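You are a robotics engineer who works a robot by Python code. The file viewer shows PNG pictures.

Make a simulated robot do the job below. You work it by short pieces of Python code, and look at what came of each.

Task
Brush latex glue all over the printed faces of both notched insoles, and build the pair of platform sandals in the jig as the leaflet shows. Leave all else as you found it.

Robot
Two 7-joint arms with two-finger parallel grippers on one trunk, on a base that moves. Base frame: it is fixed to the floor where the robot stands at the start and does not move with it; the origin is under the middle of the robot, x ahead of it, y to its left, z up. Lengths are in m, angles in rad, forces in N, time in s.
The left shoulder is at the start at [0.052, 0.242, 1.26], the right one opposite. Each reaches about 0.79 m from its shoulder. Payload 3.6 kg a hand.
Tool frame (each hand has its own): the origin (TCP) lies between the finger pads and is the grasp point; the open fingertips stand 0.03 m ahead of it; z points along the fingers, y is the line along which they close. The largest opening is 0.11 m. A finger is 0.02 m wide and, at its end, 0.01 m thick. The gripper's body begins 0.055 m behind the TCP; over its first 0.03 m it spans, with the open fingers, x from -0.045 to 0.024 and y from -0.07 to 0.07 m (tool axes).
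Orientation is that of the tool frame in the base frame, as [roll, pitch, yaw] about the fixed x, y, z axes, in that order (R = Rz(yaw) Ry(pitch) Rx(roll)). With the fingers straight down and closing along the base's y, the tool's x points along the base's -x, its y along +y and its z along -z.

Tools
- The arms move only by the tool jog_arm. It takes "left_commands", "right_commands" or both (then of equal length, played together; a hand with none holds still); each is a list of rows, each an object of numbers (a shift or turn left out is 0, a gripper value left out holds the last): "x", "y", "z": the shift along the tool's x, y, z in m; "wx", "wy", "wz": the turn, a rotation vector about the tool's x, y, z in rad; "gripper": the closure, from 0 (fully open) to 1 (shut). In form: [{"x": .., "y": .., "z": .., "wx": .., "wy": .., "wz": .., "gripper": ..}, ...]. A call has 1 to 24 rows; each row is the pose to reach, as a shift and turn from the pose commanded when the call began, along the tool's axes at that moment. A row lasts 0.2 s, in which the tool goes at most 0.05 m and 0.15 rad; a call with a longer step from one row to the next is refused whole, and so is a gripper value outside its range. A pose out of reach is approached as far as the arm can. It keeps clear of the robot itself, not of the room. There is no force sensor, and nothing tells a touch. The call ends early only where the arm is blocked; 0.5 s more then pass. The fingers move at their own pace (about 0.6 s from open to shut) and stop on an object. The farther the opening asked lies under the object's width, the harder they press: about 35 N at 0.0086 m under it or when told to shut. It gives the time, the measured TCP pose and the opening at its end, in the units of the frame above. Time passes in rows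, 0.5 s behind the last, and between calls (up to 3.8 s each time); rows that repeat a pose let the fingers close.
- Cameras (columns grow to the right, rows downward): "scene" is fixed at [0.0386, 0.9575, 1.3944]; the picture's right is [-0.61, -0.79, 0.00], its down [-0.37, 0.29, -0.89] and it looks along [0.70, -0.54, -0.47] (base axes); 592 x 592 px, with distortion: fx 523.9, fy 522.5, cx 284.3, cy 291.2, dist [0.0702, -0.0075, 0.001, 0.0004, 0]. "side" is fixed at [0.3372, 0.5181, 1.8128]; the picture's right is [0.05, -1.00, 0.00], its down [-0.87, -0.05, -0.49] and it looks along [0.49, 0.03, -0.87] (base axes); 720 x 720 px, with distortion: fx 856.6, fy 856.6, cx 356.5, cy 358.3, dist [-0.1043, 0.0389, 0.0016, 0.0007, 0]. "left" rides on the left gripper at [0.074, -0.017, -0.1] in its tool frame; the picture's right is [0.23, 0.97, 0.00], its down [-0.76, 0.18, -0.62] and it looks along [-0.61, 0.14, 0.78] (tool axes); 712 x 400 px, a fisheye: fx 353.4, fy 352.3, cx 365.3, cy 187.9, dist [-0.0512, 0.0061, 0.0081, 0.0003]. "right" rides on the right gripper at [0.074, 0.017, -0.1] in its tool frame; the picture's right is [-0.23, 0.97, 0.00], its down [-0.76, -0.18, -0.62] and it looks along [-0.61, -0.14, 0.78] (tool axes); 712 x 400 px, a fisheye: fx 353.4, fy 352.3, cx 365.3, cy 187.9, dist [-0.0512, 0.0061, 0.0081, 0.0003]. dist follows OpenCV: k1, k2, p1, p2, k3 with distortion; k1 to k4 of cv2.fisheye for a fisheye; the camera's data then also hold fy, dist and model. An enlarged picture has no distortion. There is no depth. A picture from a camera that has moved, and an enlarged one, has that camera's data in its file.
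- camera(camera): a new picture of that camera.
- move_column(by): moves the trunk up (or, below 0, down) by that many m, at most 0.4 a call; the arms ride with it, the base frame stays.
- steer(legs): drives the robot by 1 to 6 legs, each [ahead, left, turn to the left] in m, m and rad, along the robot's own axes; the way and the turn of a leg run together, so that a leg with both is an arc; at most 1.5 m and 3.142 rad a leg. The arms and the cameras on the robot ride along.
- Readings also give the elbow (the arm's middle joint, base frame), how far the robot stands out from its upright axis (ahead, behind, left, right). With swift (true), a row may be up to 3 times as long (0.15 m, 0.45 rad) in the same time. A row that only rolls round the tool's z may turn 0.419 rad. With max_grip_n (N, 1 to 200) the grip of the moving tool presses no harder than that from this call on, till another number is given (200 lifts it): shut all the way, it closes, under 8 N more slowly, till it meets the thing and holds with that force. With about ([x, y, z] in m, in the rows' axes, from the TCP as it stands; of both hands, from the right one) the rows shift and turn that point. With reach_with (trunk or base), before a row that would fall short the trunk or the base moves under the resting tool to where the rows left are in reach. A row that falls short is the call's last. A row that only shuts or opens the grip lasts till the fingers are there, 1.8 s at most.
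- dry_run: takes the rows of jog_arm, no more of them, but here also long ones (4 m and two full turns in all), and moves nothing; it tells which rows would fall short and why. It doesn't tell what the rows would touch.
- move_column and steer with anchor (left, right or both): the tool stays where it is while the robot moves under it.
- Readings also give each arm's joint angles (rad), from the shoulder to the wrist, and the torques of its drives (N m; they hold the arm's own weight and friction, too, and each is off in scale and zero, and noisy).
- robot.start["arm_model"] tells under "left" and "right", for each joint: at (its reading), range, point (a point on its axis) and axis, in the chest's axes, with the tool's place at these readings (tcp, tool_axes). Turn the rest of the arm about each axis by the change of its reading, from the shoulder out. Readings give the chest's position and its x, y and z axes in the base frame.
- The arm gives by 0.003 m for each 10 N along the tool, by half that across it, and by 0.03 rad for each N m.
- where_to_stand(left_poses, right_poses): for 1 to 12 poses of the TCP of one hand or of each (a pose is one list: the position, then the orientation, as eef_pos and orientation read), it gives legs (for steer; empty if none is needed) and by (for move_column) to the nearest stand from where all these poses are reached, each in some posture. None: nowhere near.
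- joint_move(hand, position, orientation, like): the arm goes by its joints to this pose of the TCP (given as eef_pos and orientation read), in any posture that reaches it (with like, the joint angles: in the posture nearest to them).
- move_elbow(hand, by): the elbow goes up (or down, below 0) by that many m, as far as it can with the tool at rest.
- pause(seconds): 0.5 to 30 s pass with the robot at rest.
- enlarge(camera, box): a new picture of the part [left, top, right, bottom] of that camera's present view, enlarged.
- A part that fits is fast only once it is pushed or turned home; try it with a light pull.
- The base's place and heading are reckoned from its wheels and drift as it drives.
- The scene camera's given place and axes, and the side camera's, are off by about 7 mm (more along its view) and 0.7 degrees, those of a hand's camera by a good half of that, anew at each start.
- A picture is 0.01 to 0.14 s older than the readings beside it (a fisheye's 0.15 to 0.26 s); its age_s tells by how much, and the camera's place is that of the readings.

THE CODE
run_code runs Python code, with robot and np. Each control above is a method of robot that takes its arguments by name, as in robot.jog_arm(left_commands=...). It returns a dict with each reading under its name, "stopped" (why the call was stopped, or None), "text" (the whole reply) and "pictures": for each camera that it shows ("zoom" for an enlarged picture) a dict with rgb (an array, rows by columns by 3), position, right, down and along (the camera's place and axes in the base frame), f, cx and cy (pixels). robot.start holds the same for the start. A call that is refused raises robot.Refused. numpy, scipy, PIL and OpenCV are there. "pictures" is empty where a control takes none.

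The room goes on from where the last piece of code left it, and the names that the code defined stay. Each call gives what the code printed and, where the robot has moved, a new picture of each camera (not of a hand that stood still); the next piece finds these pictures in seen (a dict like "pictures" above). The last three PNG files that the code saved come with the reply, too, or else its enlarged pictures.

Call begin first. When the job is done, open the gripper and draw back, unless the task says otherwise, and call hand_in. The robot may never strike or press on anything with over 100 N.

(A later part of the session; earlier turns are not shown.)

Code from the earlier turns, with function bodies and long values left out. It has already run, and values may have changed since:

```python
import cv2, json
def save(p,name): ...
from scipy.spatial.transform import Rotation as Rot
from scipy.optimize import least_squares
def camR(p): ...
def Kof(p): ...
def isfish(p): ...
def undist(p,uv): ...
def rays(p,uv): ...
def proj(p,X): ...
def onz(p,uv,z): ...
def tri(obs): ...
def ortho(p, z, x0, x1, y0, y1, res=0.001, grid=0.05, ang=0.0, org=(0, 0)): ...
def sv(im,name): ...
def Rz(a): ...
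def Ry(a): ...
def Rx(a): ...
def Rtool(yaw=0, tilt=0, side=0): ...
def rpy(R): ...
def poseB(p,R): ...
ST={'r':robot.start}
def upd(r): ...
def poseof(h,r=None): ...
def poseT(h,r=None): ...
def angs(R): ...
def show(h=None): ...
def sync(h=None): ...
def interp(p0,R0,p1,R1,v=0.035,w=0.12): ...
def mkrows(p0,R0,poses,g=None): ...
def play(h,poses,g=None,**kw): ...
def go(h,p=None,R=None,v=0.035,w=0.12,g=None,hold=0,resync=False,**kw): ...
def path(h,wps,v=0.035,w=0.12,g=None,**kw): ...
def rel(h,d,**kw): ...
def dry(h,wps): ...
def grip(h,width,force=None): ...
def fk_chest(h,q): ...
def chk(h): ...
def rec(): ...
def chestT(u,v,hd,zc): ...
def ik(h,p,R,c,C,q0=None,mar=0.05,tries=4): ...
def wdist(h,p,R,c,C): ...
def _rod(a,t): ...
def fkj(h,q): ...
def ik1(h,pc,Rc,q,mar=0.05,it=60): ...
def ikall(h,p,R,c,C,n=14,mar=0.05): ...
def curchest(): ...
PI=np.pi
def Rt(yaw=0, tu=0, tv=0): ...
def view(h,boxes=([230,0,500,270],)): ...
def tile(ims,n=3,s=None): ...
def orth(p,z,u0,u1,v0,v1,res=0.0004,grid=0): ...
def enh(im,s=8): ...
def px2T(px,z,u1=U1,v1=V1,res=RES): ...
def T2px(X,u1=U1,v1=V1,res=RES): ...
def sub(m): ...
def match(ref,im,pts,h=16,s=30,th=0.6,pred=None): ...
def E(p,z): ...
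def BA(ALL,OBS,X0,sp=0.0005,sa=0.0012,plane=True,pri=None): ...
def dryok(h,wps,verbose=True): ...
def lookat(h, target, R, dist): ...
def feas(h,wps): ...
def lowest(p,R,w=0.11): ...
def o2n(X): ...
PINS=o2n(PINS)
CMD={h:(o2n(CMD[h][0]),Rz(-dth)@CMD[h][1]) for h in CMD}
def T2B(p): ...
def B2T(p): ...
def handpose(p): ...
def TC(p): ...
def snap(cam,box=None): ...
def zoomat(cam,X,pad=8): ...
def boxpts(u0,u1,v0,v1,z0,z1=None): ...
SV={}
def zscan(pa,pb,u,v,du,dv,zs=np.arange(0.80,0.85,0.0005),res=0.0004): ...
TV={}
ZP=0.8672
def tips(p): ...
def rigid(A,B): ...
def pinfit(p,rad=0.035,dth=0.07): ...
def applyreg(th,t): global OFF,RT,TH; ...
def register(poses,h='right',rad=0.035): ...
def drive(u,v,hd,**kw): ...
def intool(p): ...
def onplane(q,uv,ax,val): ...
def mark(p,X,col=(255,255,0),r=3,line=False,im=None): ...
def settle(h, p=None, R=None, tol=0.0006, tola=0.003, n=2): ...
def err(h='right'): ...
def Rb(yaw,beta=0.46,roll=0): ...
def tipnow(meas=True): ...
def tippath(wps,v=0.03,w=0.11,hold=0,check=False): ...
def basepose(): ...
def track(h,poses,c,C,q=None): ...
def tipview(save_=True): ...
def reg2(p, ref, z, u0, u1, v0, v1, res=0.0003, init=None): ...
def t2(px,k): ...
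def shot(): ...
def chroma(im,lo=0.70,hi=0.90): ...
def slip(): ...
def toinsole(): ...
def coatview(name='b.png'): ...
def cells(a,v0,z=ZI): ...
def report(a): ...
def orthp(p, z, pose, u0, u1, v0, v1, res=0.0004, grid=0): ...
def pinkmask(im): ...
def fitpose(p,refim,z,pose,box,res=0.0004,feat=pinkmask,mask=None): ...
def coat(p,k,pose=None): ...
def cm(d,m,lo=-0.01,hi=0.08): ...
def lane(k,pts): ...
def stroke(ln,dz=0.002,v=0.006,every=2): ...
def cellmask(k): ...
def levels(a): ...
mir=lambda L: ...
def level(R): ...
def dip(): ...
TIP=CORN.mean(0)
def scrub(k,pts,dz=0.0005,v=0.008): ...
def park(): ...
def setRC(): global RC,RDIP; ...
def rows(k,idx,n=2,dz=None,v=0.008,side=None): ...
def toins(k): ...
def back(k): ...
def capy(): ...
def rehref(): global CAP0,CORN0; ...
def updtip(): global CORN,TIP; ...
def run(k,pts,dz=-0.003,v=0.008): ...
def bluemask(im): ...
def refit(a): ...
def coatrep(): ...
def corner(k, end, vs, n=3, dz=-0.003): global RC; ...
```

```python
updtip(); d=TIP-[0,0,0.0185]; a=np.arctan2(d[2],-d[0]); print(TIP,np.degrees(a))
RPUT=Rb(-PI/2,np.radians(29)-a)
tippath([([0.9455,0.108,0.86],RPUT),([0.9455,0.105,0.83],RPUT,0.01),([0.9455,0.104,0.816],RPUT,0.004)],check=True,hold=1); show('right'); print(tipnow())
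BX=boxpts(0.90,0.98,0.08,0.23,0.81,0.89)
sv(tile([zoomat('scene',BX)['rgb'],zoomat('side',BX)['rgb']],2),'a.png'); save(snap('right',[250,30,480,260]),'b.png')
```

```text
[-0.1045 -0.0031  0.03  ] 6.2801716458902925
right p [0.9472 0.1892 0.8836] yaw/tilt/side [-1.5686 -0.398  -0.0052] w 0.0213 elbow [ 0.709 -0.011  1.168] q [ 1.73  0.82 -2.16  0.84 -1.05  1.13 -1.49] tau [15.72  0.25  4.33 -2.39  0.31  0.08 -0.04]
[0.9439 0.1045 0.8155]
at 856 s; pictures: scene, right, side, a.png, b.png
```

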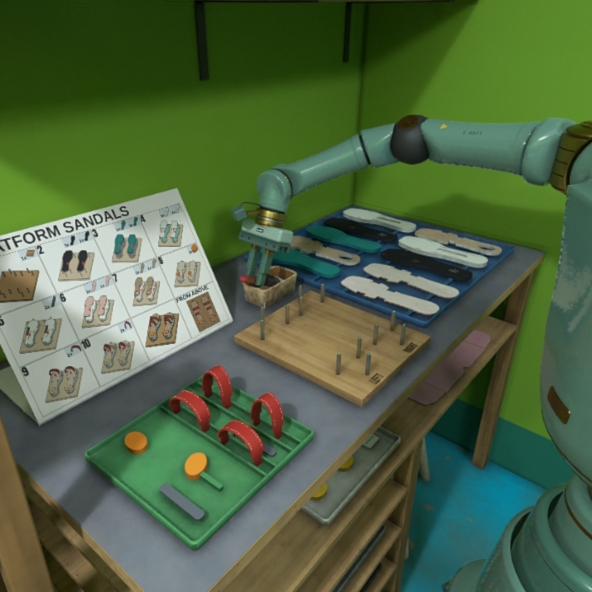

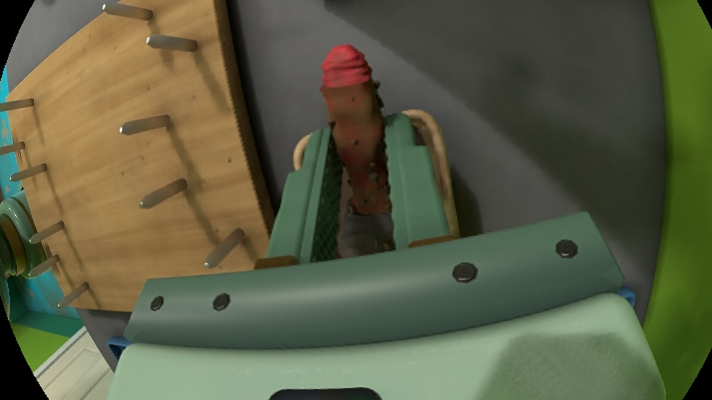

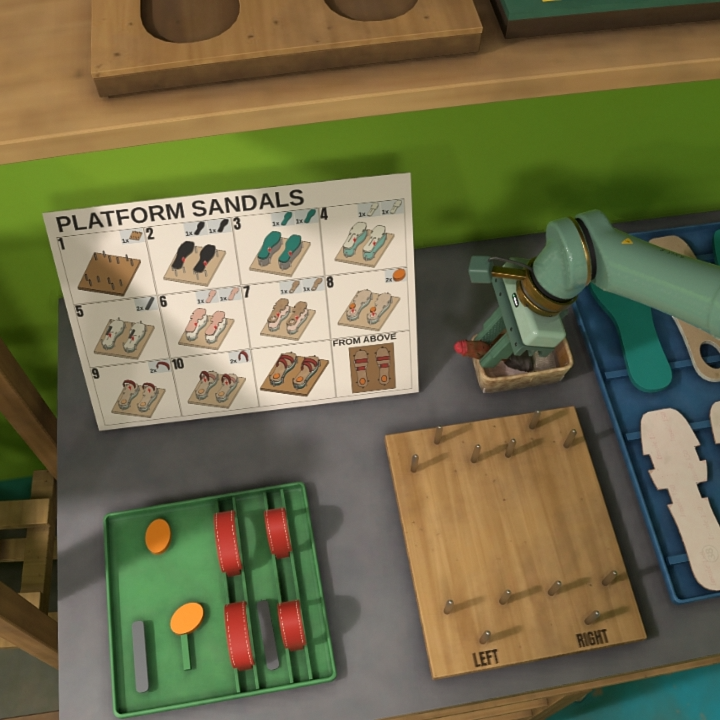

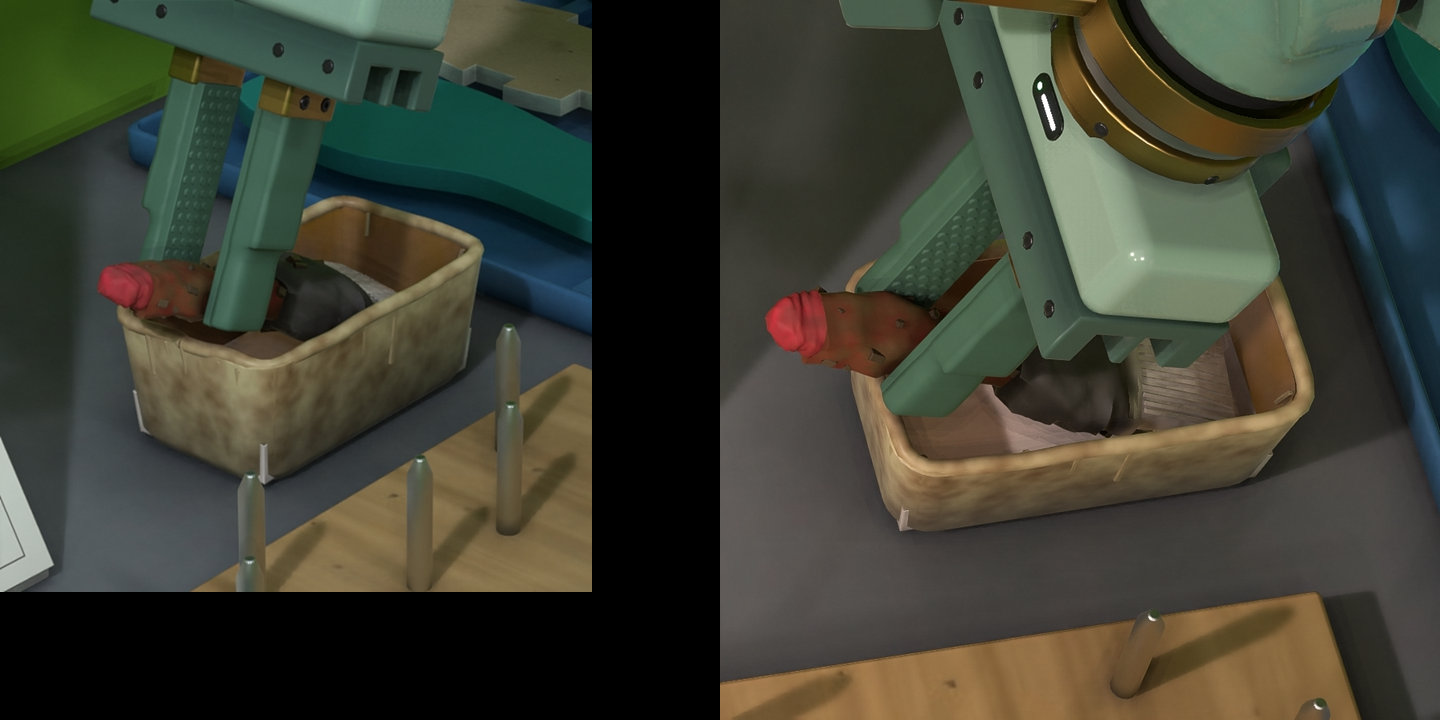

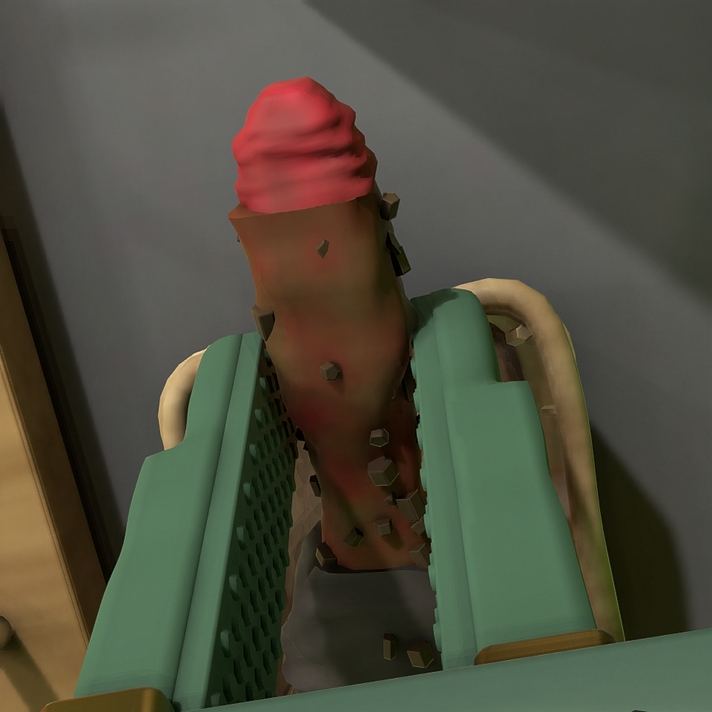

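```python
rel('right',[0.0005,-0.004,-0.005],v=0.002,hold=1); print(tipnow(),np.round(ST['r']['right_joint torques'],1))
print(grip('right',0.031)); upd(robot.pause(seconds=0.5))
rel('right',[0,-0.012,0.03],v=0.008); rel('right',[0,0,0.06],v=0.02)
go('right',[0.80,0.12,1.04],Rt(-2.3,0.15,0.1),g=0)
BX=boxpts(0.90,0.98,0.07,0.23,0.80,0.88)
sv(tile([zoomat('scene',BX)['rgb'],zoomat('side',BX)['rgb'],TV['scene']['rgb'],TV['side']['rgb']],2,0.7),'a.png'); show()
```

```text
[0.9465 0.1017 0.8117] [15.5  0.3  4.4 -2.2  0.2  0.1  0. ]
0.0314
left p [0.1514 0.7275 1.0699] yaw/tilt/side [0.9642 0.293  0.0025] w 0.1099 elbow [-0.079  0.536  1.402] q [ 0.54  2.43 -0.71  2.33  2.16 -0.83  0.77] tau [ 3.09  8.29  3.94 -2.83  0.04  0.27  0.13]
right p [0.8005 0.121  1.0405] yaw/tilt/side [-2.3187 -0.1802  0.0439] w 0.11 elbow [ 0.652 -0.161  1.235] q [ 2.35  1.3  -2.16  1.94 -2.03  1.67 -0.08] tau [ 8.61 -5.46  6.7  -0.95 -0.14  0.07 -0.06]
t 863.2 base [0.1928 0.1616] 0.6548664597519351 out [0.537, 0.306, 0.544, 0.607] chest [0.236  0.1952 1.1868] pitch 0.14814125289156915 trunk [-0.3, 0.463]
at 863 s; pictures: scene, right, side, a.png
```

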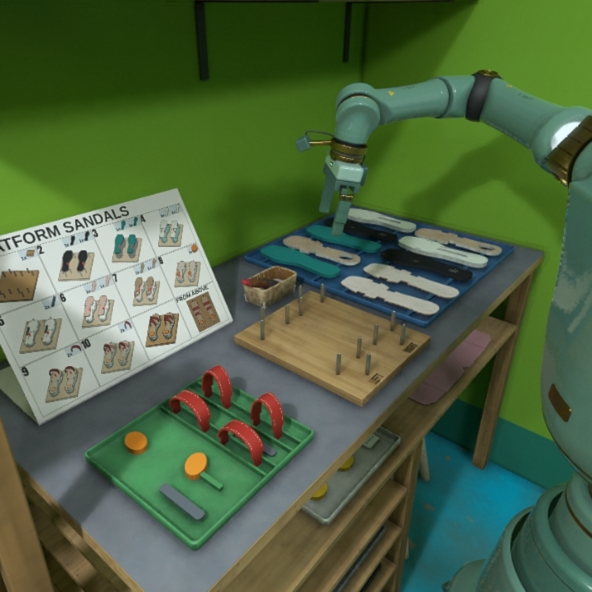

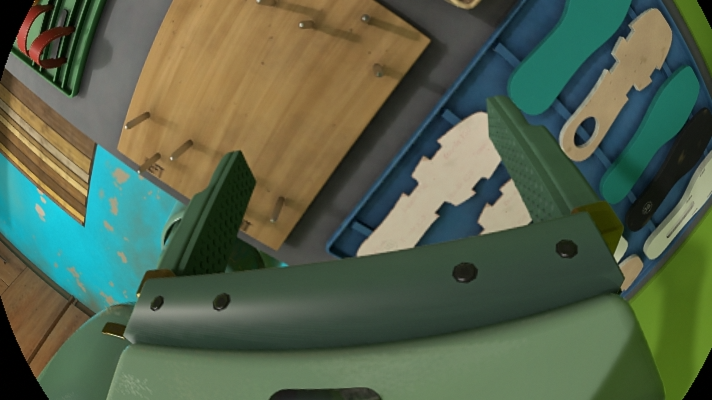

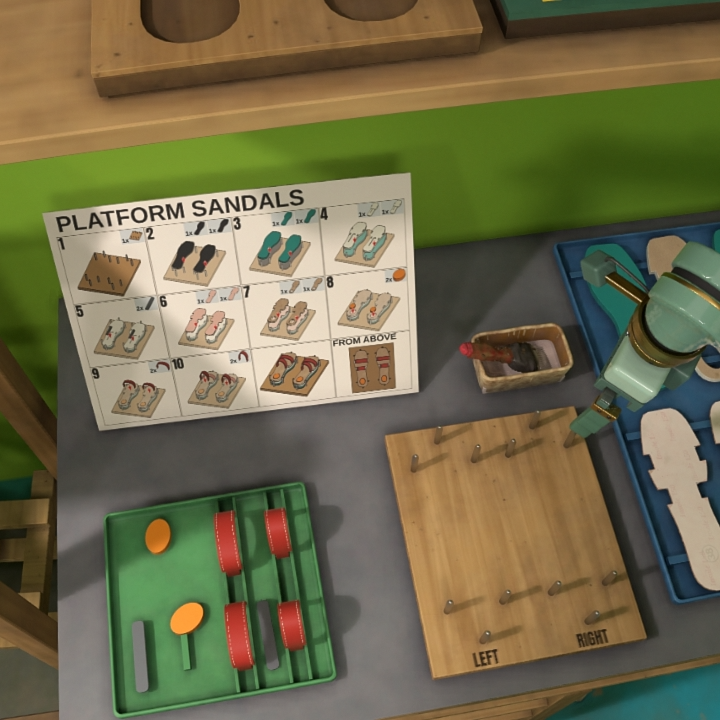

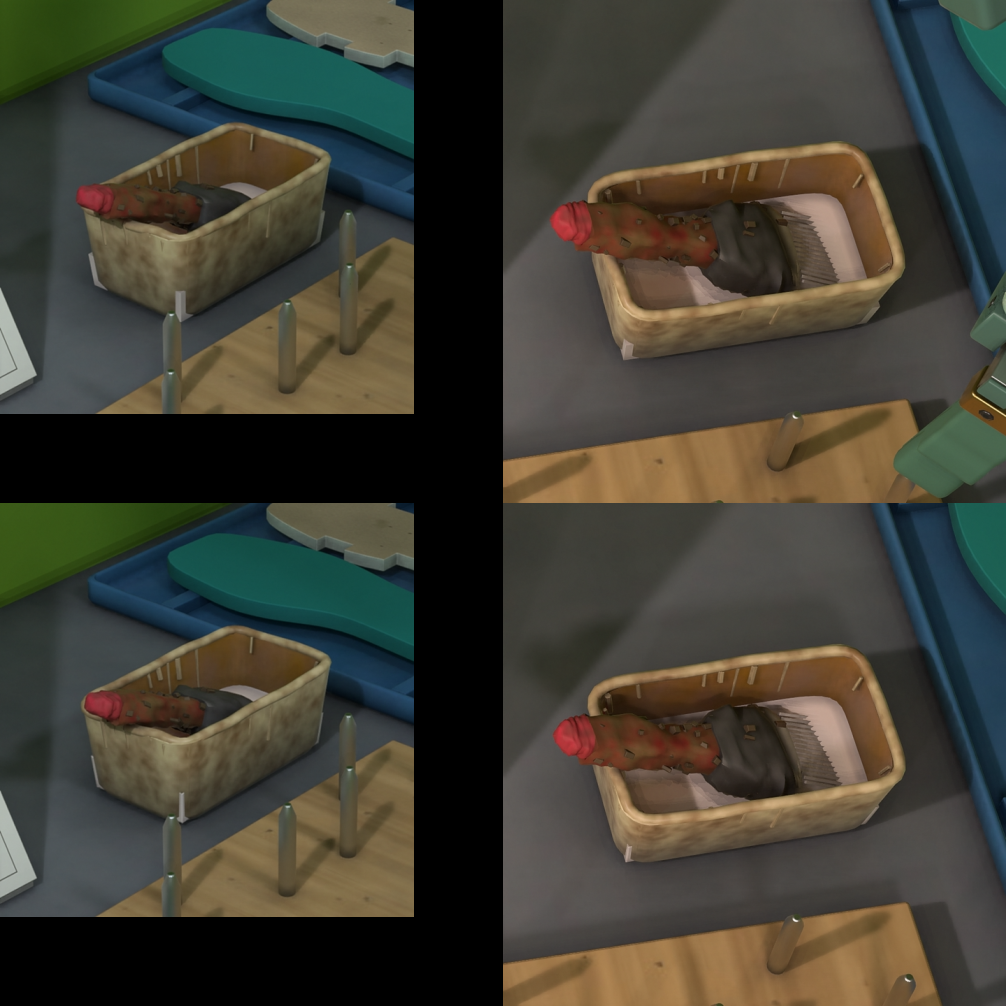

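```python
go('right',[0.76,0.30,1.06],Rt(-2.3,0.15,0.1))
drive(0.232,0.045,None)
REGP=[([0.76,0.22,1.06],Rt(-2.3,0.15,0.1)),([0.76,0.20,1.06],Rt(-PI+.001,0.15,0.0))]
register(REGP); show()
def outline_of(p,z,u0,u1,v0,v1,seg,res=0.0002):
    im=orth(p,z,u0,u1,v0,v1,res); m=seg(im.astype(np.float32)); m=(cv2.GaussianBlur(m.astype(np.float32),(0,0),2)>0.5).astype(np.uint8)
    cs,_=cv2.findContours(m,cv2.RETR_EXTERNAL,cv2.CHAIN_APPROX_NONE); c=max(cs,key=cv2.contourArea)[:,0].astype(float)
    return np.c_[u1-c[:,1]*res,v1-c[:,0]*res]
tealseg=lambda f:(f[:,:,1]>f[:,:,2]*1.02)&(f[:,:,1]>f[:,:,0]*1.6)&(f[:,:,1]>60)
OA=outline_of(SV['f2'],0.8235,0.86,1.14,-0.27,-0.165,tealseg); OB=outline_of(SV['f1'],0.8235,0.865,1.14,-0.075,0.03,tealseg)
def canon(O):
    c=np.array([(O[:,0].min()+O[:,0].max())/2,0]); th=0
    for _ in range(4):
        Q=(O-c)@Rz(th)[:2,:2]
        def mid(u):
            s=Q[np.abs(Q[:,0]-u)<0.002]; return (s[:,1].max()+s[:,1].min())/2
        a,b=mid(-0.09),mid(0.085); th+=(b-a)/0.175; c=c+Rz(th)[:2,:2]@[(Q[:,0].min()+Q[:,0].max())/2,a+(b-a)*0.09/0.175]
    return (O-c)@Rz(th)[:2,:2],c,th
QA,ca,ta=canon(OA); QB,cb,tb=canon(OB); print(ca,ta,cb,tb,QA[:,0].max(),QB[:,0].max())
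im=np.full((900,500,3),255,np.uint8)
for Q,col in[(QA,(255,0,0)),(QB*[1,-1],(0,0,255))]: cv2.polylines(im,[np.int32(np.c_[250-Q[:,1]/0.0003,450-Q[:,0]/0.0003]*16)],True,col,1,cv2.LINE_AA,4)
for p_ in PINS[:6]: cv2.circle(im,(int(250-(p_[1]-0.2813)/0.0003),int(450-(p_[0]-0.72815)/0.0003)),int(0.0035/0.0003),(0,0,0),1)
sv(im,'a.png')
for u_ in np.arange(-0.09,0.03,0.01):
    s=QA[np.abs(QA[:,0]-u_)<0.0005]; s2=QB[np.abs(QB[:,0]-u_)<0.0005]; print(round(u_,3),s[:,1].max().round(4),s[:,1].min().round(4),-s2[:,1].min().round(4),-s2[:,1].max().round(4))
```

```text
pins 10 dth 0.0065 shift at jig [0.0007 0.0026] rms 0.00037
pins 11 dth 0.0037 shift at jig [0.0008 0.0036] rms 0.00045
left p [0.1919 0.6092 1.0695] yaw/tilt/side [0.9663 0.293  0.0034] w 0.1099 elbow [-0.035  0.415  1.4  ] q [ 0.54  2.43 -0.71  2.33  2.16 -0.83  0.77] tau [ 2.87  8.08  3.64 -3.23  0.05  0.23  0.09]
right p [0.7612 0.2045 1.0617] yaw/tilt/side [-3.1389 -0.15   -0.0004] w 0.11 elbow [ 0.74  -0.082  1.277] q [ 2.12  0.65 -1.9   1.76 -1.97  1.76  1.16] tau [14.69 -0.92  6.44 -1.69 -0.13  0.2  -0.05]
t 871.3 base [0.2351 0.0468] 0.6556520700151316 out [0.571, 0.327, 0.544, 0.481] chest [0.2783 0.0779 1.1867] pitch 0.14824236107017483 trunk [-0.3, 0.463]
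[ 0.998  -0.2189] -0.008096910307581385 [ 0.9926 -0.0236] 0.007505632196965782 0.11866091337095595 0.11884844233233159
-0.09 0.0278 -0.0278 0.0277 -0.0277
-0.08 0.0275 -0.0271 0.0274 -0.027
-0.07 0.0272 -0.026 0.0269 -0.0266
-0.06 0.0268 -0.025 0.0267 -0.0251
-0.05 0.0267 -0.0241 0.0266 -0.024
-0.04 0.027 -0.0228 0.0271 -0.0229
-0.03 0.0277 -0.0219 0.0278 -0.0219
-0.02 0.0288 -0.021 0.0288 -0.021
-0.01 0.0304 -0.0214 0.0305 -0.0213
-0.0 0.0325 -0.0237 0.0326 -0.0234
0.01 0.0348 -0.0272 0.0349 -0.0269
0.02 0.0371 -0.0315 0.0371 -0.0311
at 871 s; pictures: scene, right, left, side, a.png
```

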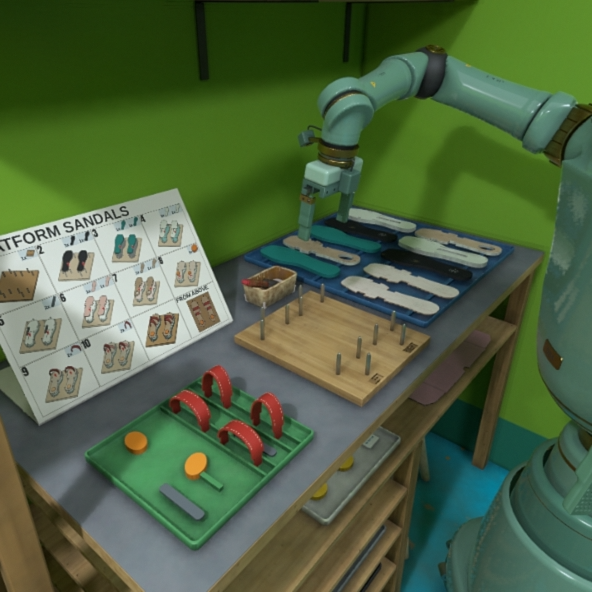

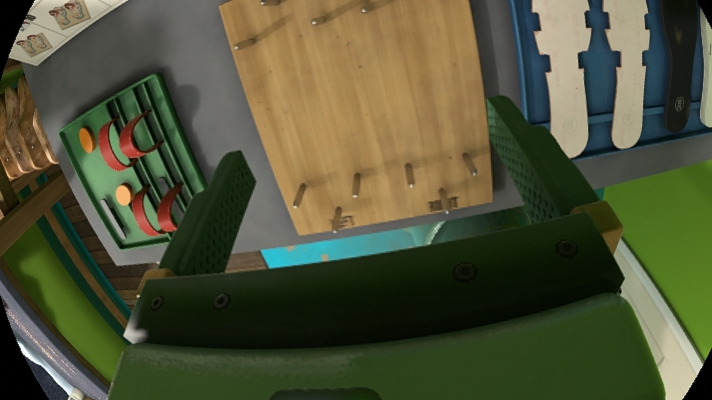

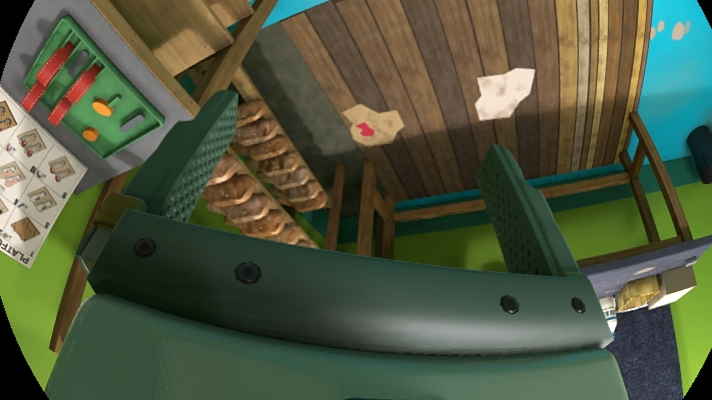

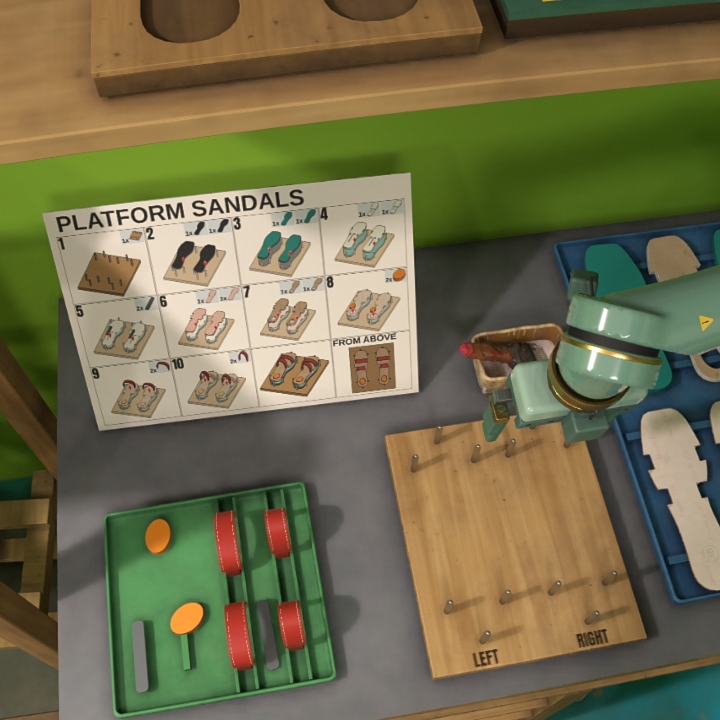

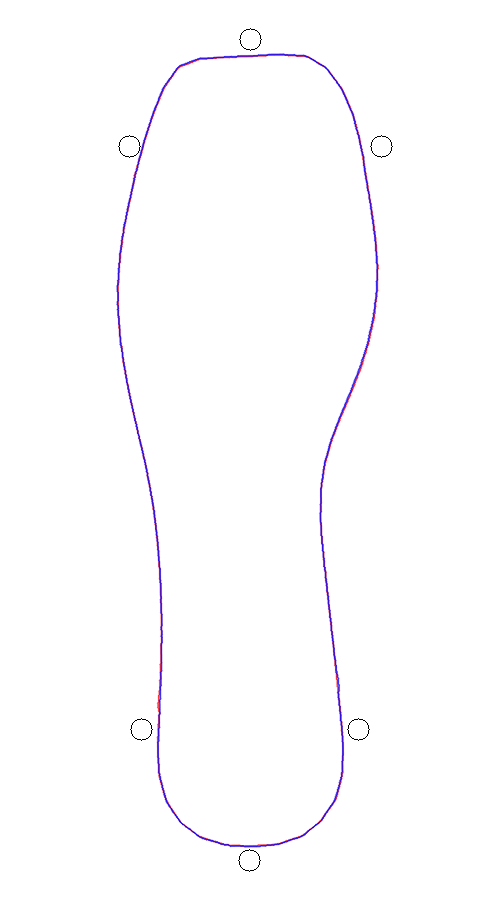

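```python
from scipy.ndimage import gaussian_filter1d, map_coordinates
from scipy.spatial import cKDTree
def resample(Q,n):
    Q=np.r_[Q,Q[:1]]; s=np.r_[0,np.cumsum(np.linalg.norm(np.diff(Q,axis=0),axis=1))]; t=np.linspace(0,s[-1],n,endpoint=False)
    return np.c_[np.interp(t,s,Q[:,0]),np.interp(t,s,Q[:,1])]
def normals(Q):
    T_=np.roll(Q,-1,0)-np.roll(Q,1,0); N=np.c_[T_[:,1],-T_[:,0]]; N/=np.linalg.norm(N,axis=1,keepdims=True)
    area=(Q[:,0]*np.roll(Q[:,1],-1)-Q[:,1]*np.roll(Q[:,0],-1)).sum(); return N if area>0 else -N
Q=resample(gaussian_filter1d(QA,4,axis=0,mode='wrap'),2000)
PL=PINS[:6,:2]-[0.72815,0.2813]
def clr(x): return cKDTree((Q@Rz(x[2])[:2,:2].T+x[:2])).query(PL)[0]
o=least_squares(lambda x:clr(x[:3]*[1e-3,1e-3,1e-2])*1000-x[3],[0,0,-1,4.6],diff_step=1e-2); x=o.x[:3]*[1e-3,1e-3,1e-2]; print(o.x,clr(x))
Q=Q@Rz(x[2])[:2,:2].T+x[:2]; OUTF={'L':Q,'R':Q*[1,-1]}
OUT={k:resample(OUTF[k],200) for k in OUTF}
JIG={'L':np.array([0.72815,0.2813]),'R':np.array([0.72815,0.1587])}
def solemodel(side,notched=False):
    Q=OUT[side]; N=normals(Q)
    if notched:
        ok=~(((Q[:,0]>-0.009)&(Q[:,0]<0.017))|((Q[:,0]>0.038)&(Q[:,0]<0.066))); Q,N=Q[ok],N[ok]
    return Q,N
def poseM(x): return x[:3],Rz(x[5])@Ry(x[4])@Rx(x[3])
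def silpts(cam,x,h,Q,N,mode='sil'):
    # x: pose of the top face; returns local points and local normals of the silhouette seen from cam
    t,R=poseM(x); cl=R.T@(cam['position']-t); front=((cl[:2]-Q)*N).sum(1)>0
    lev=front.astype(float) if mode=='sil' else np.zeros(len(Q))
    return lev
def edgefit(pics,x0,h,model,free=(0,1,2,3,4,5),fith=False,L=(12,6,3),prior=None,mode='sil',keep=None,dbg=None,ctol=0.10,gmin=0.12):
    Q,N=model; x=np.r_[np.array(x0,float),h]; x00=x.copy(); cams=[TC(p) for p in pics]
    ims=[cv2.GaussianBlur(np.sqrt(p['rgb'].astype(np.float32)+2),(0,0),0.8) for p in pics]
    fr=list(free)+([6] if fith else []); prior=np.array([.02,.02,.02,.1,.1,.1,.01] if prior is None else prior)
    modes=[mode]*len(pics) if isinstance(mode,str) else mode
    def pts(x,lev,d=0):
        t,R=poseM(x); return np.c_[Q+N*d,-lev*x[6]]@R.T+t
    for Lp in L:
        D=[]
        for i,(c,im) in enumerate(zip(cams,ims)):
            lev=silpts(c,x,x[6],Q,N,modes[i]); P=pts(x,lev); uv=proj(c,P)
            t,R=poseM(x); Tg=np.c_[-N[:,1],N[:,0],0*lev]@R.T; tg=proj(c,P+Tg*1e-4)-uv; tg/=np.linalg.norm(tg,axis=1,keepdims=True)+1e-12
            n=np.c_[tg[:,1],-tg[:,0]]; n*=np.sign(((proj(c,pts(x,lev,1e-4))-uv)*n).sum(1)+1e-12)[:,None]
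            s=np.arange(-Lp-4,Lp+4.01,0.5); prof=0
            for o_ in(-1.5,0,1.5):
                xy=uv[:,None]+n[:,None]*s[None,:,None]+tg[:,None]*o_
                prof=prof+cv2.remap(im,xy[:,:,0].astype(np.float32),xy[:,:,1].astype(np.float32),cv2.INTER_LINEAR)/3
            g=np.linalg.norm(prof[:,2:]-prof[:,:-2],axis=2); sc=s[1:-1]
            ch=prof/(prof.sum(2,keepdims=True)+1e-6); ins=(uv[:,0]>Lp+5)&(uv[:,1]>Lp+5)&(uv[:,0]<im.shape[1]-Lp-5)&(uv[:,1]<im.shape[0]-Lp-5)
            if keep is not None: ins&=keep(c,P)
            if ins.sum()<5: D.append(None); continue
            ref=np.median(ch[ins,0],axis=0); dist=np.linalg.norm(ch-ref,axis=2)
            din=np.roll(dist,5,axis=1)[:,1:-1]
            score=g*np.exp(-0.5*(sc/(Lp*0.9))**2)*(np.abs(sc)<=Lp)*(din<ctol*0.5)
            k=score.argmax(1); ii=np.arange(len(k)); k=np.clip(k,1,g.shape[1]-2)
            den=g[ii,k-1]-2*g[ii,k]+g[ii,k+1]; off=sc[k]+0.5*np.clip(0.5*(g[ii,k-1]-g[ii,k+1])/np.where(den<-1e-6,den,-1),-1,1)
            ok=ins&(score[ii,k]>gmin); D.append((lev,uv+n*off[:,None],n,ok))
        def f(y):
            xx=x.copy(); xx[fr]=y; r=[((proj(c,pts(xx,d[0]))-d[1])*d[2]).sum(1)[d[3]] for c,d in zip(cams,D) if d is not None]
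            return np.concatenate(r+[((xx-x00)/prior)[fr]*0.8])
        o=least_squares(f,x[fr],loss='cauchy',f_scale=max(0.7,Lp/6),x_scale=1e-3); x[fr]=o.x
    r=o.fun[:-len(fr)]; J=o.jac; sd=np.zeros(7); sd[fr]=np.sqrt(np.diag(np.linalg.pinv(J.T@J)))
    info=dict(n=[0 if d is None else int(d[3].sum()) for d in D],inl=round(float((np.abs(r)<1).mean()),2),med=round(float(np.median(np.abs(r))),2),sd=(sd*1000).round(2))
    if dbg:
        out=[]
        for p,c,d in zip(pics,cams,D):
            im=(255*(p['rgb']/255.)**0.75).astype(np.uint8)
            if d is not None:
                uv=proj(c,pts(x,d[0])); res=np.abs(((uv-d[1])*d[2]).sum(1))
                for a,ok,rr in zip(uv,d[3],res):
                    if np.abs(a).max()<2000: cv2.circle(im,(int(a[0]*16),int(a[1]*16)),20,(255,255,0) if ok and rr<1 else (255,0,0),-1,cv2.LINE_AA,4)
            out.append(im)
        sv(tile(out,min(3,len(out)),0.72 if len(out)>2 else None),dbg)
    return x,info
ZR=0.8138
TRAY={'n3':('black','R',0.743,-0.213),'f4':('black','L',0.998,-0.304),'f3':('teal','L',0.998,-0.219),'f1':('teal','R',0.995,-0.022),'n4':('white','L',0.744,-0.308),'f5':('white','R',0.998,-0.41),'n1':('pink','L',0.7314,-0.012),'n2':('pink','R',0.7293,-0.1093),'f2':('tan','L',0.997,-0.114),'n5':('tan','R',0.744,-0.404)}
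HH={'black':0.009,'teal':0.010,'white':0.012,'pink':0.003,'tan':0.007}
for nm in ['f1','f2','n3','n4']:
    col,side,u_,v_=TRAY[nm]; pz=zoomat('scene',boxpts(u_-0.125,u_+0.125,v_-0.045,v_+0.045,0.82))
    hv=SV[{'f1':'f1','f2':'f1','n3':'n2','n4':'n3'}[nm]]
    x,info=edgefit([pz,hv],[u_,v_,ZR+HH[col],0,0,0],HH[col],solemodel(side,col in('tan','pink')),free=(0,1,2,5),fith=True,L=(16,12,6,3),dbg={'f1':'a.png','n3':'b.png','n4':'c.png'}.get(nm)); print(nm,col,x,x[2]-x[6],info)
```

```text
[ 0.227  -0.7937 -0.7153  4.8752] [0.0048 0.0049 0.0049 0.0049 0.0048 0.0049]
f1 teal [ 0.9933 -0.0235  0.8216  0.      0.     -0.005   0.0095] 0.8120505640896198 {'n': [188, 200], 'inl': 0.68, 'med': 0.55, 'sd': array([0.14, 0.06, 0.11, 0.  , 0.  , 1.17, 0.16])}
f2 tan [ 0.9987 -0.1159  0.8194  0.      0.     -0.0008  0.0078] 0.811548001360948 {'n': [148, 161], 'inl': 0.72, 'med': 0.35, 'sd': array([0.12, 0.1 , 0.11, 0.  , 0.  , 1.04, 0.11])}
n3 black [ 0.7423 -0.2168  0.8192  0.      0.      0.0026  0.0074] 0.8117790168163579 {'n': [199, 200], 'inl': 0.82, 'med': 0.4, 'sd': array([0.12, 0.05, 0.12, 0.  , 0.  , 0.8 , 0.14])}
n4 white [ 0.744  -0.3093  0.8241  0.      0.     -0.0004  0.0121] 0.8119978725913162 {'n': [200, 200], 'inl': 0.82, 'med': 0.21, 'sd': array([0.1 , 0.06, 0.07, 0.  , 0.  , 0.92, 0.09])}
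at 871 s; pictures: a.png, b.png, c.png
```

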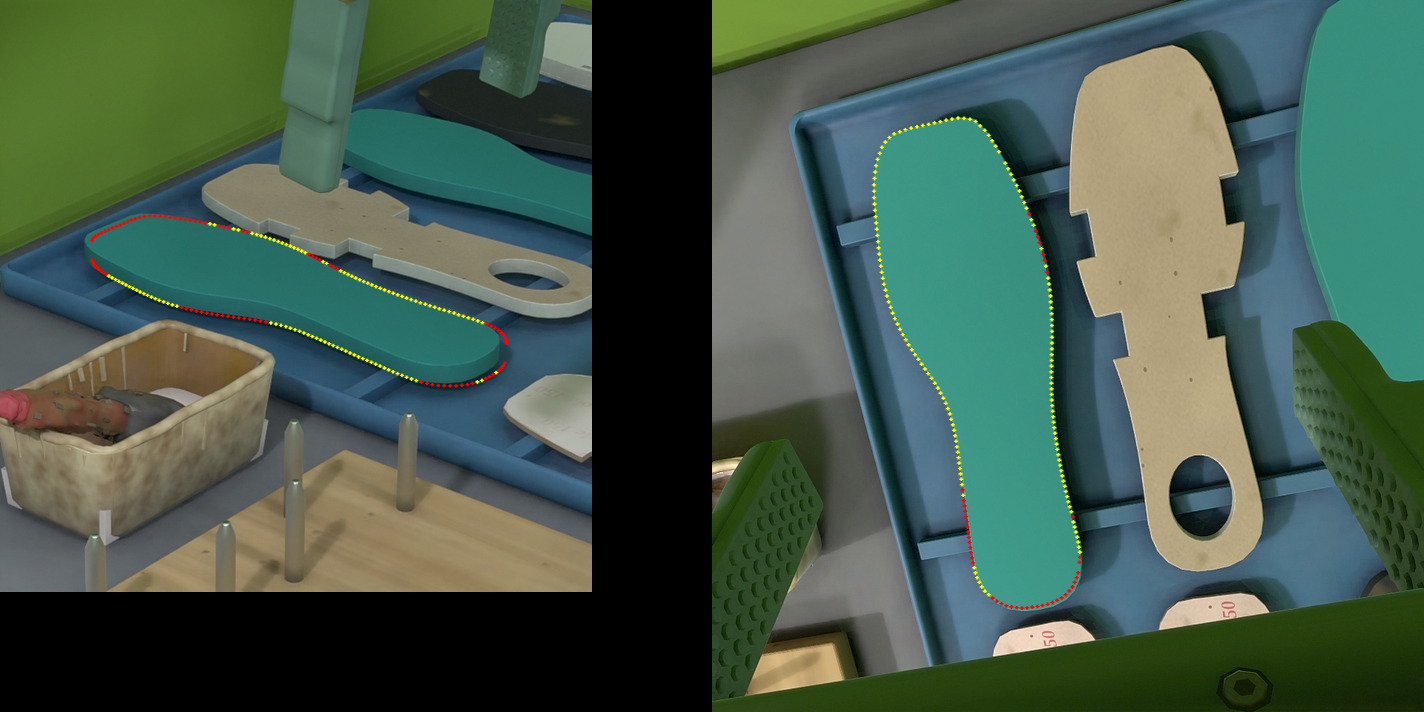

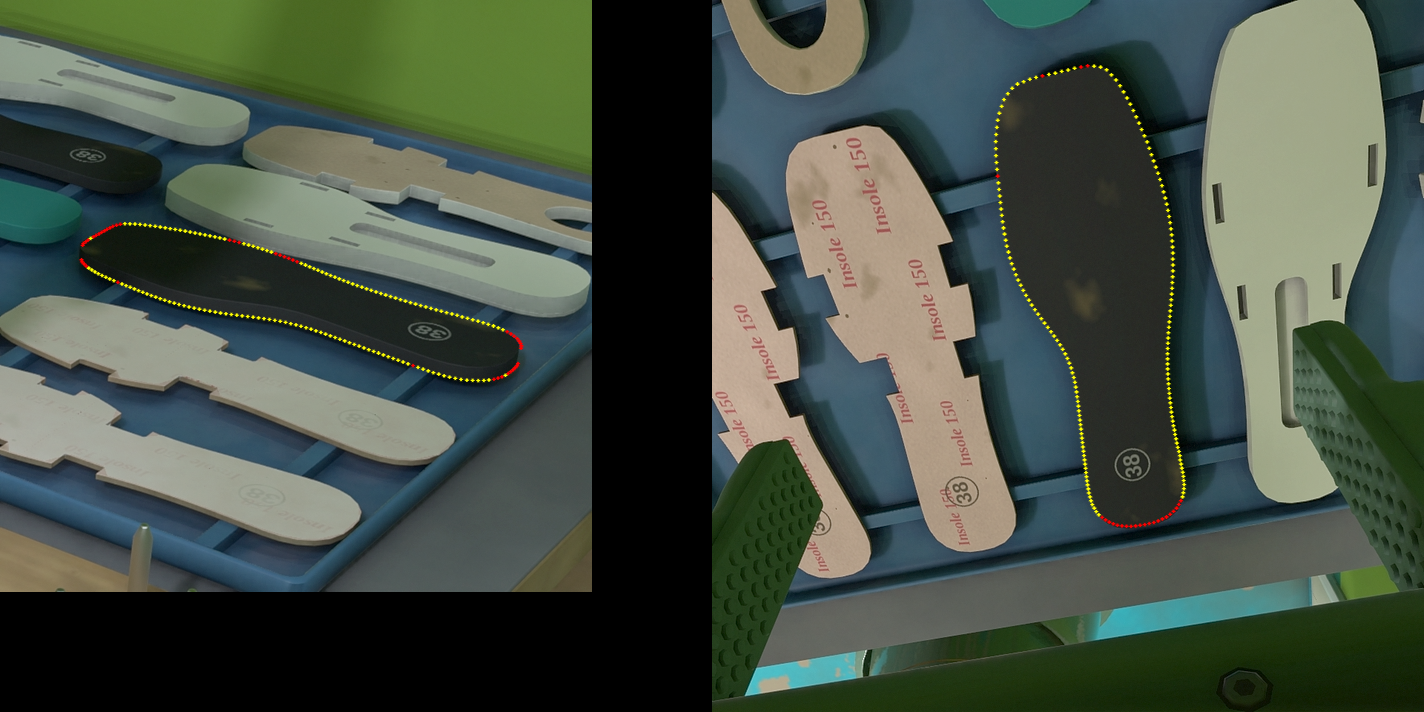

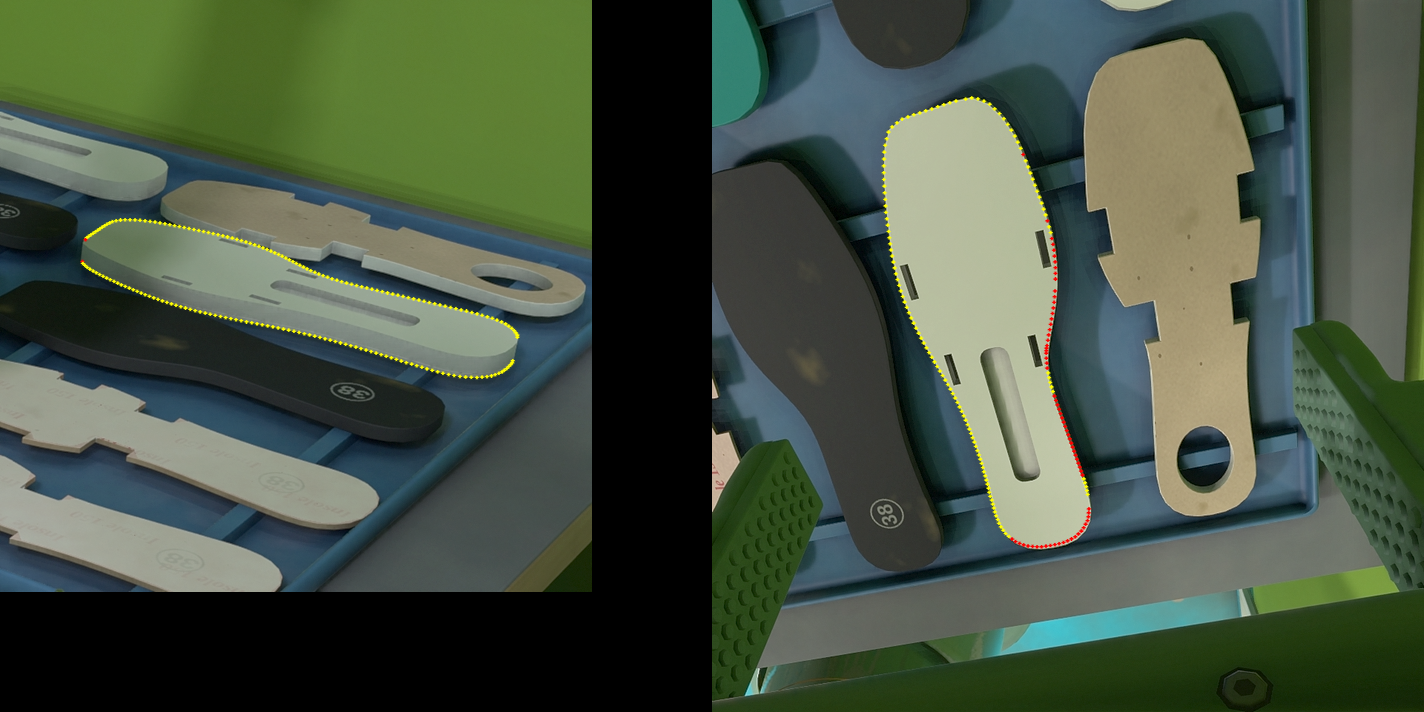

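```python
HH={'black':0.008,'teal':0.010,'white':0.012,'pink':0.003,'tan':0.008}
GU=-0.030
def sgn(side): return 1 if side=='L' else -1
def gcentre(side,gu=GU):
    Q=OUTF[side]; s=Q[np.abs(Q[:,0]-gu)<0.001]; return np.array([gu,(s[:,1].max()+s[:,1].min())/2])
def handkeep(c,P):
    if c['cam'] not in('left','right'): return np.ones(len(P),bool)
    t,R=c['tool']; L=(P-t)@R; o=(c['position']-t)@R; w=c['w']/2; ok=np.ones(len(P),bool)
    for lo,hi in [([-.011,w-.0005,-.06],[.011,w+.016,.031]),([-.011,-w-.016,-.06],[.011,-w+.0005,.031]),([-.047,-.075,-.12],[.026,.075,-.053])]:
        d=L-o; t1=(np.array(lo)-o)/d; t2=(np.array(hi)-o)/d
        a=np.minimum(t1,t2).max(1); b=np.maximum(t1,t2).min(1); ok&=~((a<b)&(a<1)&(b>0))
    return ok
def allkeep(c,P):
    if c['cam'] in('left','right'): return handkeep(c,P)
    t,R=poseT('right'); L=(P-t)@R; o=(c['position']-t)@R; w=ST['r']['right_gripper_width']/2; ok=np.ones(len(P),bool)
    for lo,hi in [([-.013,w-.002,-.06],[.013,w+.018,.033]),([-.013,-w-.018,-.06],[.013,-w+.002,.033]),([-.048,-.075,-.12],[.028,.075,-.052]),([-.05,-.05,-.25],[.05,.05,-.11]),([.02,-.005,-.135],[.10,.04,-.08])]:
        d=L-o; t1=(np.array(lo)-o)/d; t2=(np.array(hi)-o)/d
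        a=np.minimum(t1,t2).max(1); b=np.maximum(t1,t2).min(1); ok&=~((a<b)&(a<1)&(b>0))
    return ok
def sgo(p,R,**kw):
    if not feas('right',[(p,R)]): raise RuntimeError('not feasible')
    return go('right',p,R,**kw)
def survey(nm,tu=None,dist=0.30):
    col,side,u_,v_=TRAY[nm]; tu=(0.35 if u_>0.9 else 0.1) if tu is None else tu
    R=Rt(PI,tu,0); sgo(lookat('right',[u_-0.008,v_,0.82],R,dist),R,g=0); upd(robot.pause(seconds=0.5))
    p=zoomat('right',boxpts(u_-0.13,u_+0.13,v_-0.05,v_+0.05,0.82))
    x,info=edgefit([p],[u_,v_,ZR+HH[col],0,0,0],HH[col],solemodel(side,col in('tan','pink')),free=(0,1,2,5),L=(24,14,7,3),keep=handkeep,dbg='a.png')
    print(nm,col,side,'top pose',x[[0,1,2,5]],'bottom',round(x[2]-HH[col],4),info); show('right'); return x
def grasp_pose(x,side,col,tipz,tu=0.,gu=GU,dyaw=0.08):
    g=x[:2]+Rz(x[5])[:2,:2]@gcentre(side,gu); R=Rz(x[5]+sgn(side)*dyaw)@Rt(PI,tu,0)
    low=min((R@[a,0,0.03])[2] for a in(-.01,.01)); mid=R@[0,0,0.026]
    return np.array([g[0]-mid[0],g[1]-mid[1],tipz-low]),R
X0=survey('f4')
GP=grasp_pose(X0,'L','black',ZR+0.0005); print(GP[0])
grip('right',0.066); sgo(GP[0]+[0,0,0.035],GP[1],hold=1); print(err()); show('right')
```

```text
f4 black L top pose [ 0.9997 -0.3109  0.821  -0.0005] bottom 0.813 {'n': [171], 'inl': 0.93, 'med': 0.21, 'sd': array([0.13, 0.05, 0.25, 0.  , 0.  , 0.62, 0.  ])}
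right p [ 0.985  -0.3218  0.9984] yaw/tilt/side [ 3.136  -0.352   0.0006] w 0.11 elbow [ 0.629 -0.35   1.169] q [ 2.23  1.68 -2.03  1.21 -2.14  1.49 -0.22] tau [ 4.83 -7.5   6.09  0.73 -0.11 -0.12 -0.03]
[ 0.9697 -0.3085  0.8443]
[-1.9  0.6  0.   0.7 -1.  -7.8]
right p [ 0.9678 -0.308   0.8793] yaw/tilt/side [-3.0699 -0.001  -0.0006] w 0.0658 elbow [ 0.694 -0.281  1.17 ] q [ 1.76  1.35 -2.18  0.8  -1.54  1.4  -0.46] tau [ 7.92  0.46  3.51 -2.16 -0.12  0.04  0.02]
at 878 s; pictures: scene, right, side, a.png
```

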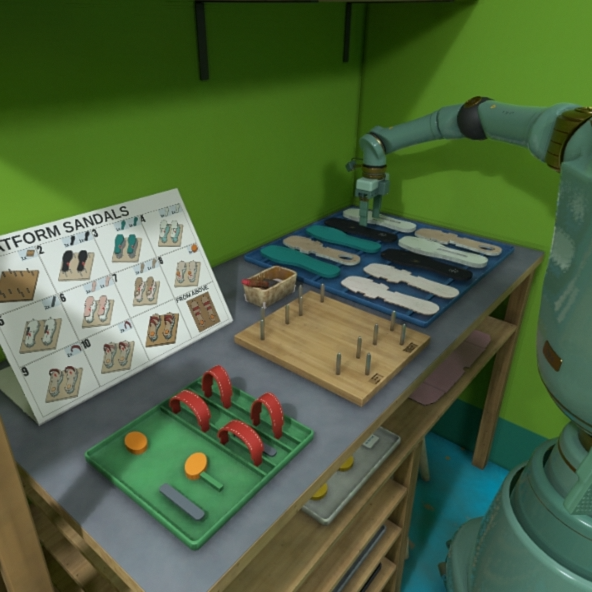

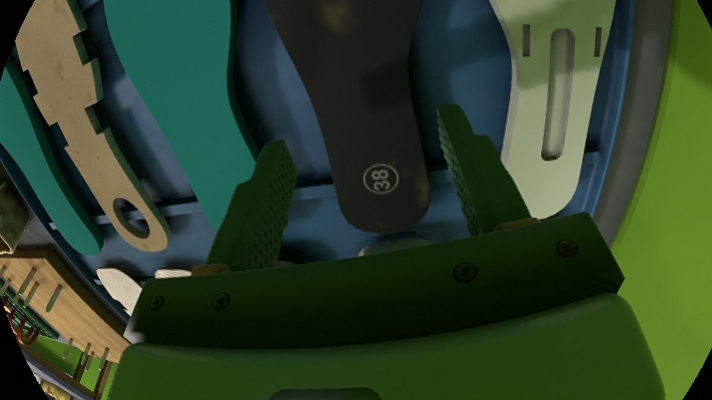

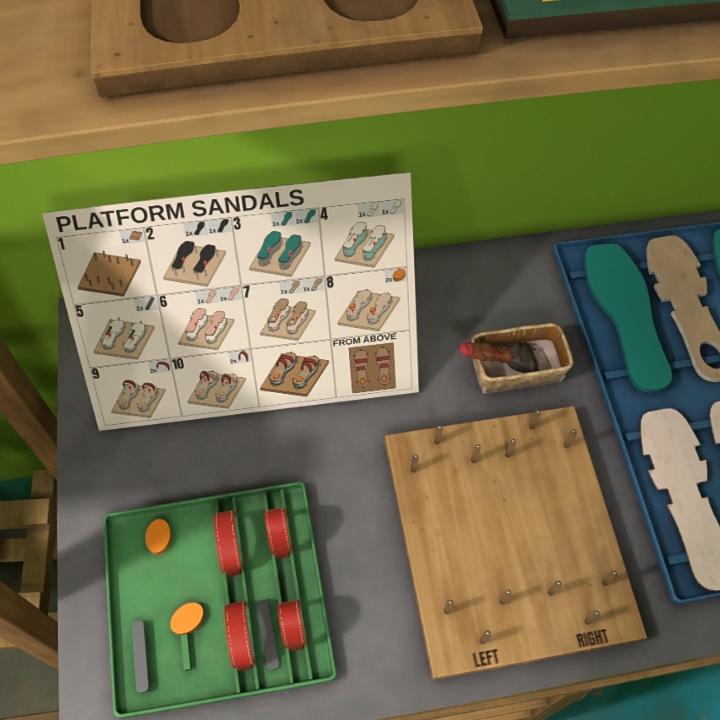

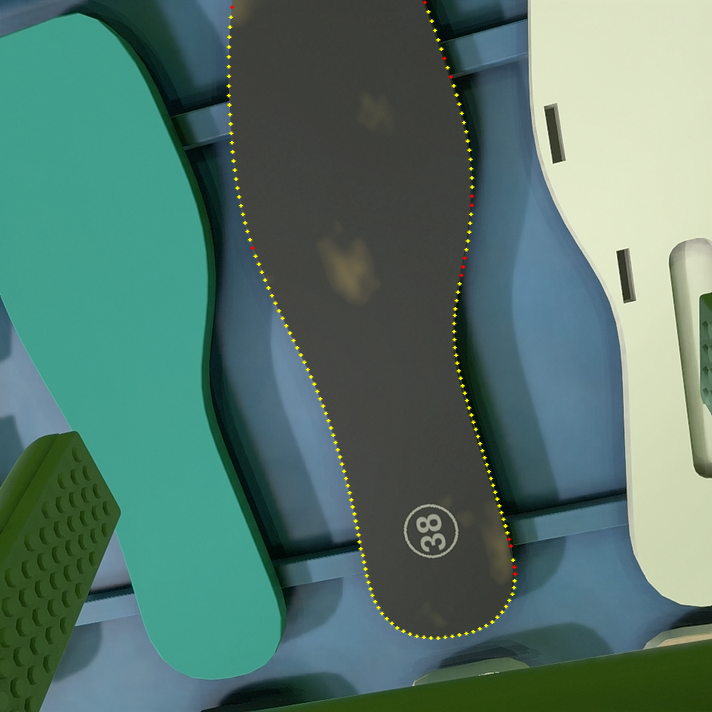

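```python
def pick(GP,force=30,lift=0.075):
    e=poseT('right')[0]-CMD['right'][0]
    go('right',GP[0]-e*[0.7,0.7,0],GP[1],v=0.012,hold=1); print('at grasp',(poseT('right')[0]-GP[0])*1000,err())
    w=grip('right',0.0,force=force); upd(robot.pause(seconds=0.5)); ST['gpose']=poseT('right'); print('width',ST['r']['right_gripper_width'])
    ST['gpic']=zoomat('scene',poseT('right')[0]+boxpts(-0.04,0.04,-0.04,0.04,-0.04,0.0))
    rel('right',[0,0,0.012],v=0.004); rel('right',[0,0,lift-0.012],v=0.02)
def part_in_tool(x,pose=None):
    t,R=poseT('right') if pose is None else pose; tp,Rp=poseM(x); return R.T@(tp-t),R.T@Rp
def part_now(PT,pose=None):
    t,R=poseT('right') if pose is None else pose; tp=t+R@PT[0]; a=Rot.from_matrix(R@PT[1]).as_euler('xyz'); return np.r_[tp,a]
def tool_for(PT,x):
    tp,Rp=poseM(x); R=Rp@PT[1].T; return tp-R@PT[0],R
def measure_held(PT,side,col,L=(20,10,5,3),dbg='b.png',hand=True,prior=None):
    x=part_now(PT); BX=boxpts(x[0]-0.128,x[0]+0.128,x[1]-0.048,x[1]+0.048,x[2]-0.015,x[2]+0.003)
    pics=[zoomat('scene',BX),zoomat('side',BX)]
    x2,info=edgefit(pics,x,HH[col],solemodel(side,col in('tan','pink')),L=L,keep=allkeep,dbg=dbg,prior=prior)
    print('held: pred',x,'\n      seen',x2[:6],info); return x2[:6]
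pick(GP); PT=part_in_tool(X0[:6],ST['gpose']); save(ST['gpic'],'a.png')
tgt=np.r_[JIG['L'],ZP+0.012+HH['black'],0,0,0]; p_,R_=tool_for(PT,tgt)
path('right',[([0.80,-0.12,0.945],None),([p_[0],p_[1],0.945],R_),(p_,R_,0.012)]); upd(robot.pause(seconds=0.5)); show('right')
xs=measure_held(PT,'L','black'); print((xs-tgt)*1000)
```

```text
at grasp [ 0.9169 -1.1829  0.6   ] [-0.4 -0.8  0.6 -1.5 -1.1 -5.8]
width 0.0502
right p [0.7015 0.2849 0.9125] yaw/tilt/side [-3.0679 -0.      0.0016] w 0.0502 elbow [0.734 0.008 1.182] q [ 1.75  0.38 -1.87  1.54 -1.98  1.53  1.27] tau [16.46  0.93  6.43 -0.29 -0.08  0.18 -0.02]
held: pred [ 0.7306  0.2835  0.8886 -0.0002  0.003  -0.0005] 
      seen [0.7291 0.2815 0.8882 0.0135 0.0077 0.0083] {'n': [140, 76], 'inl': 0.99, 'med': 0.16, 'sd': array([0.09, 0.09, 0.1 , 2.67, 1.08, 1.03, 0.  ])}
[ 0.9449  0.2369  0.9624 13.5151  7.673   8.2859]
at 889 s; pictures: scene, right, side, a.png, b.png
```

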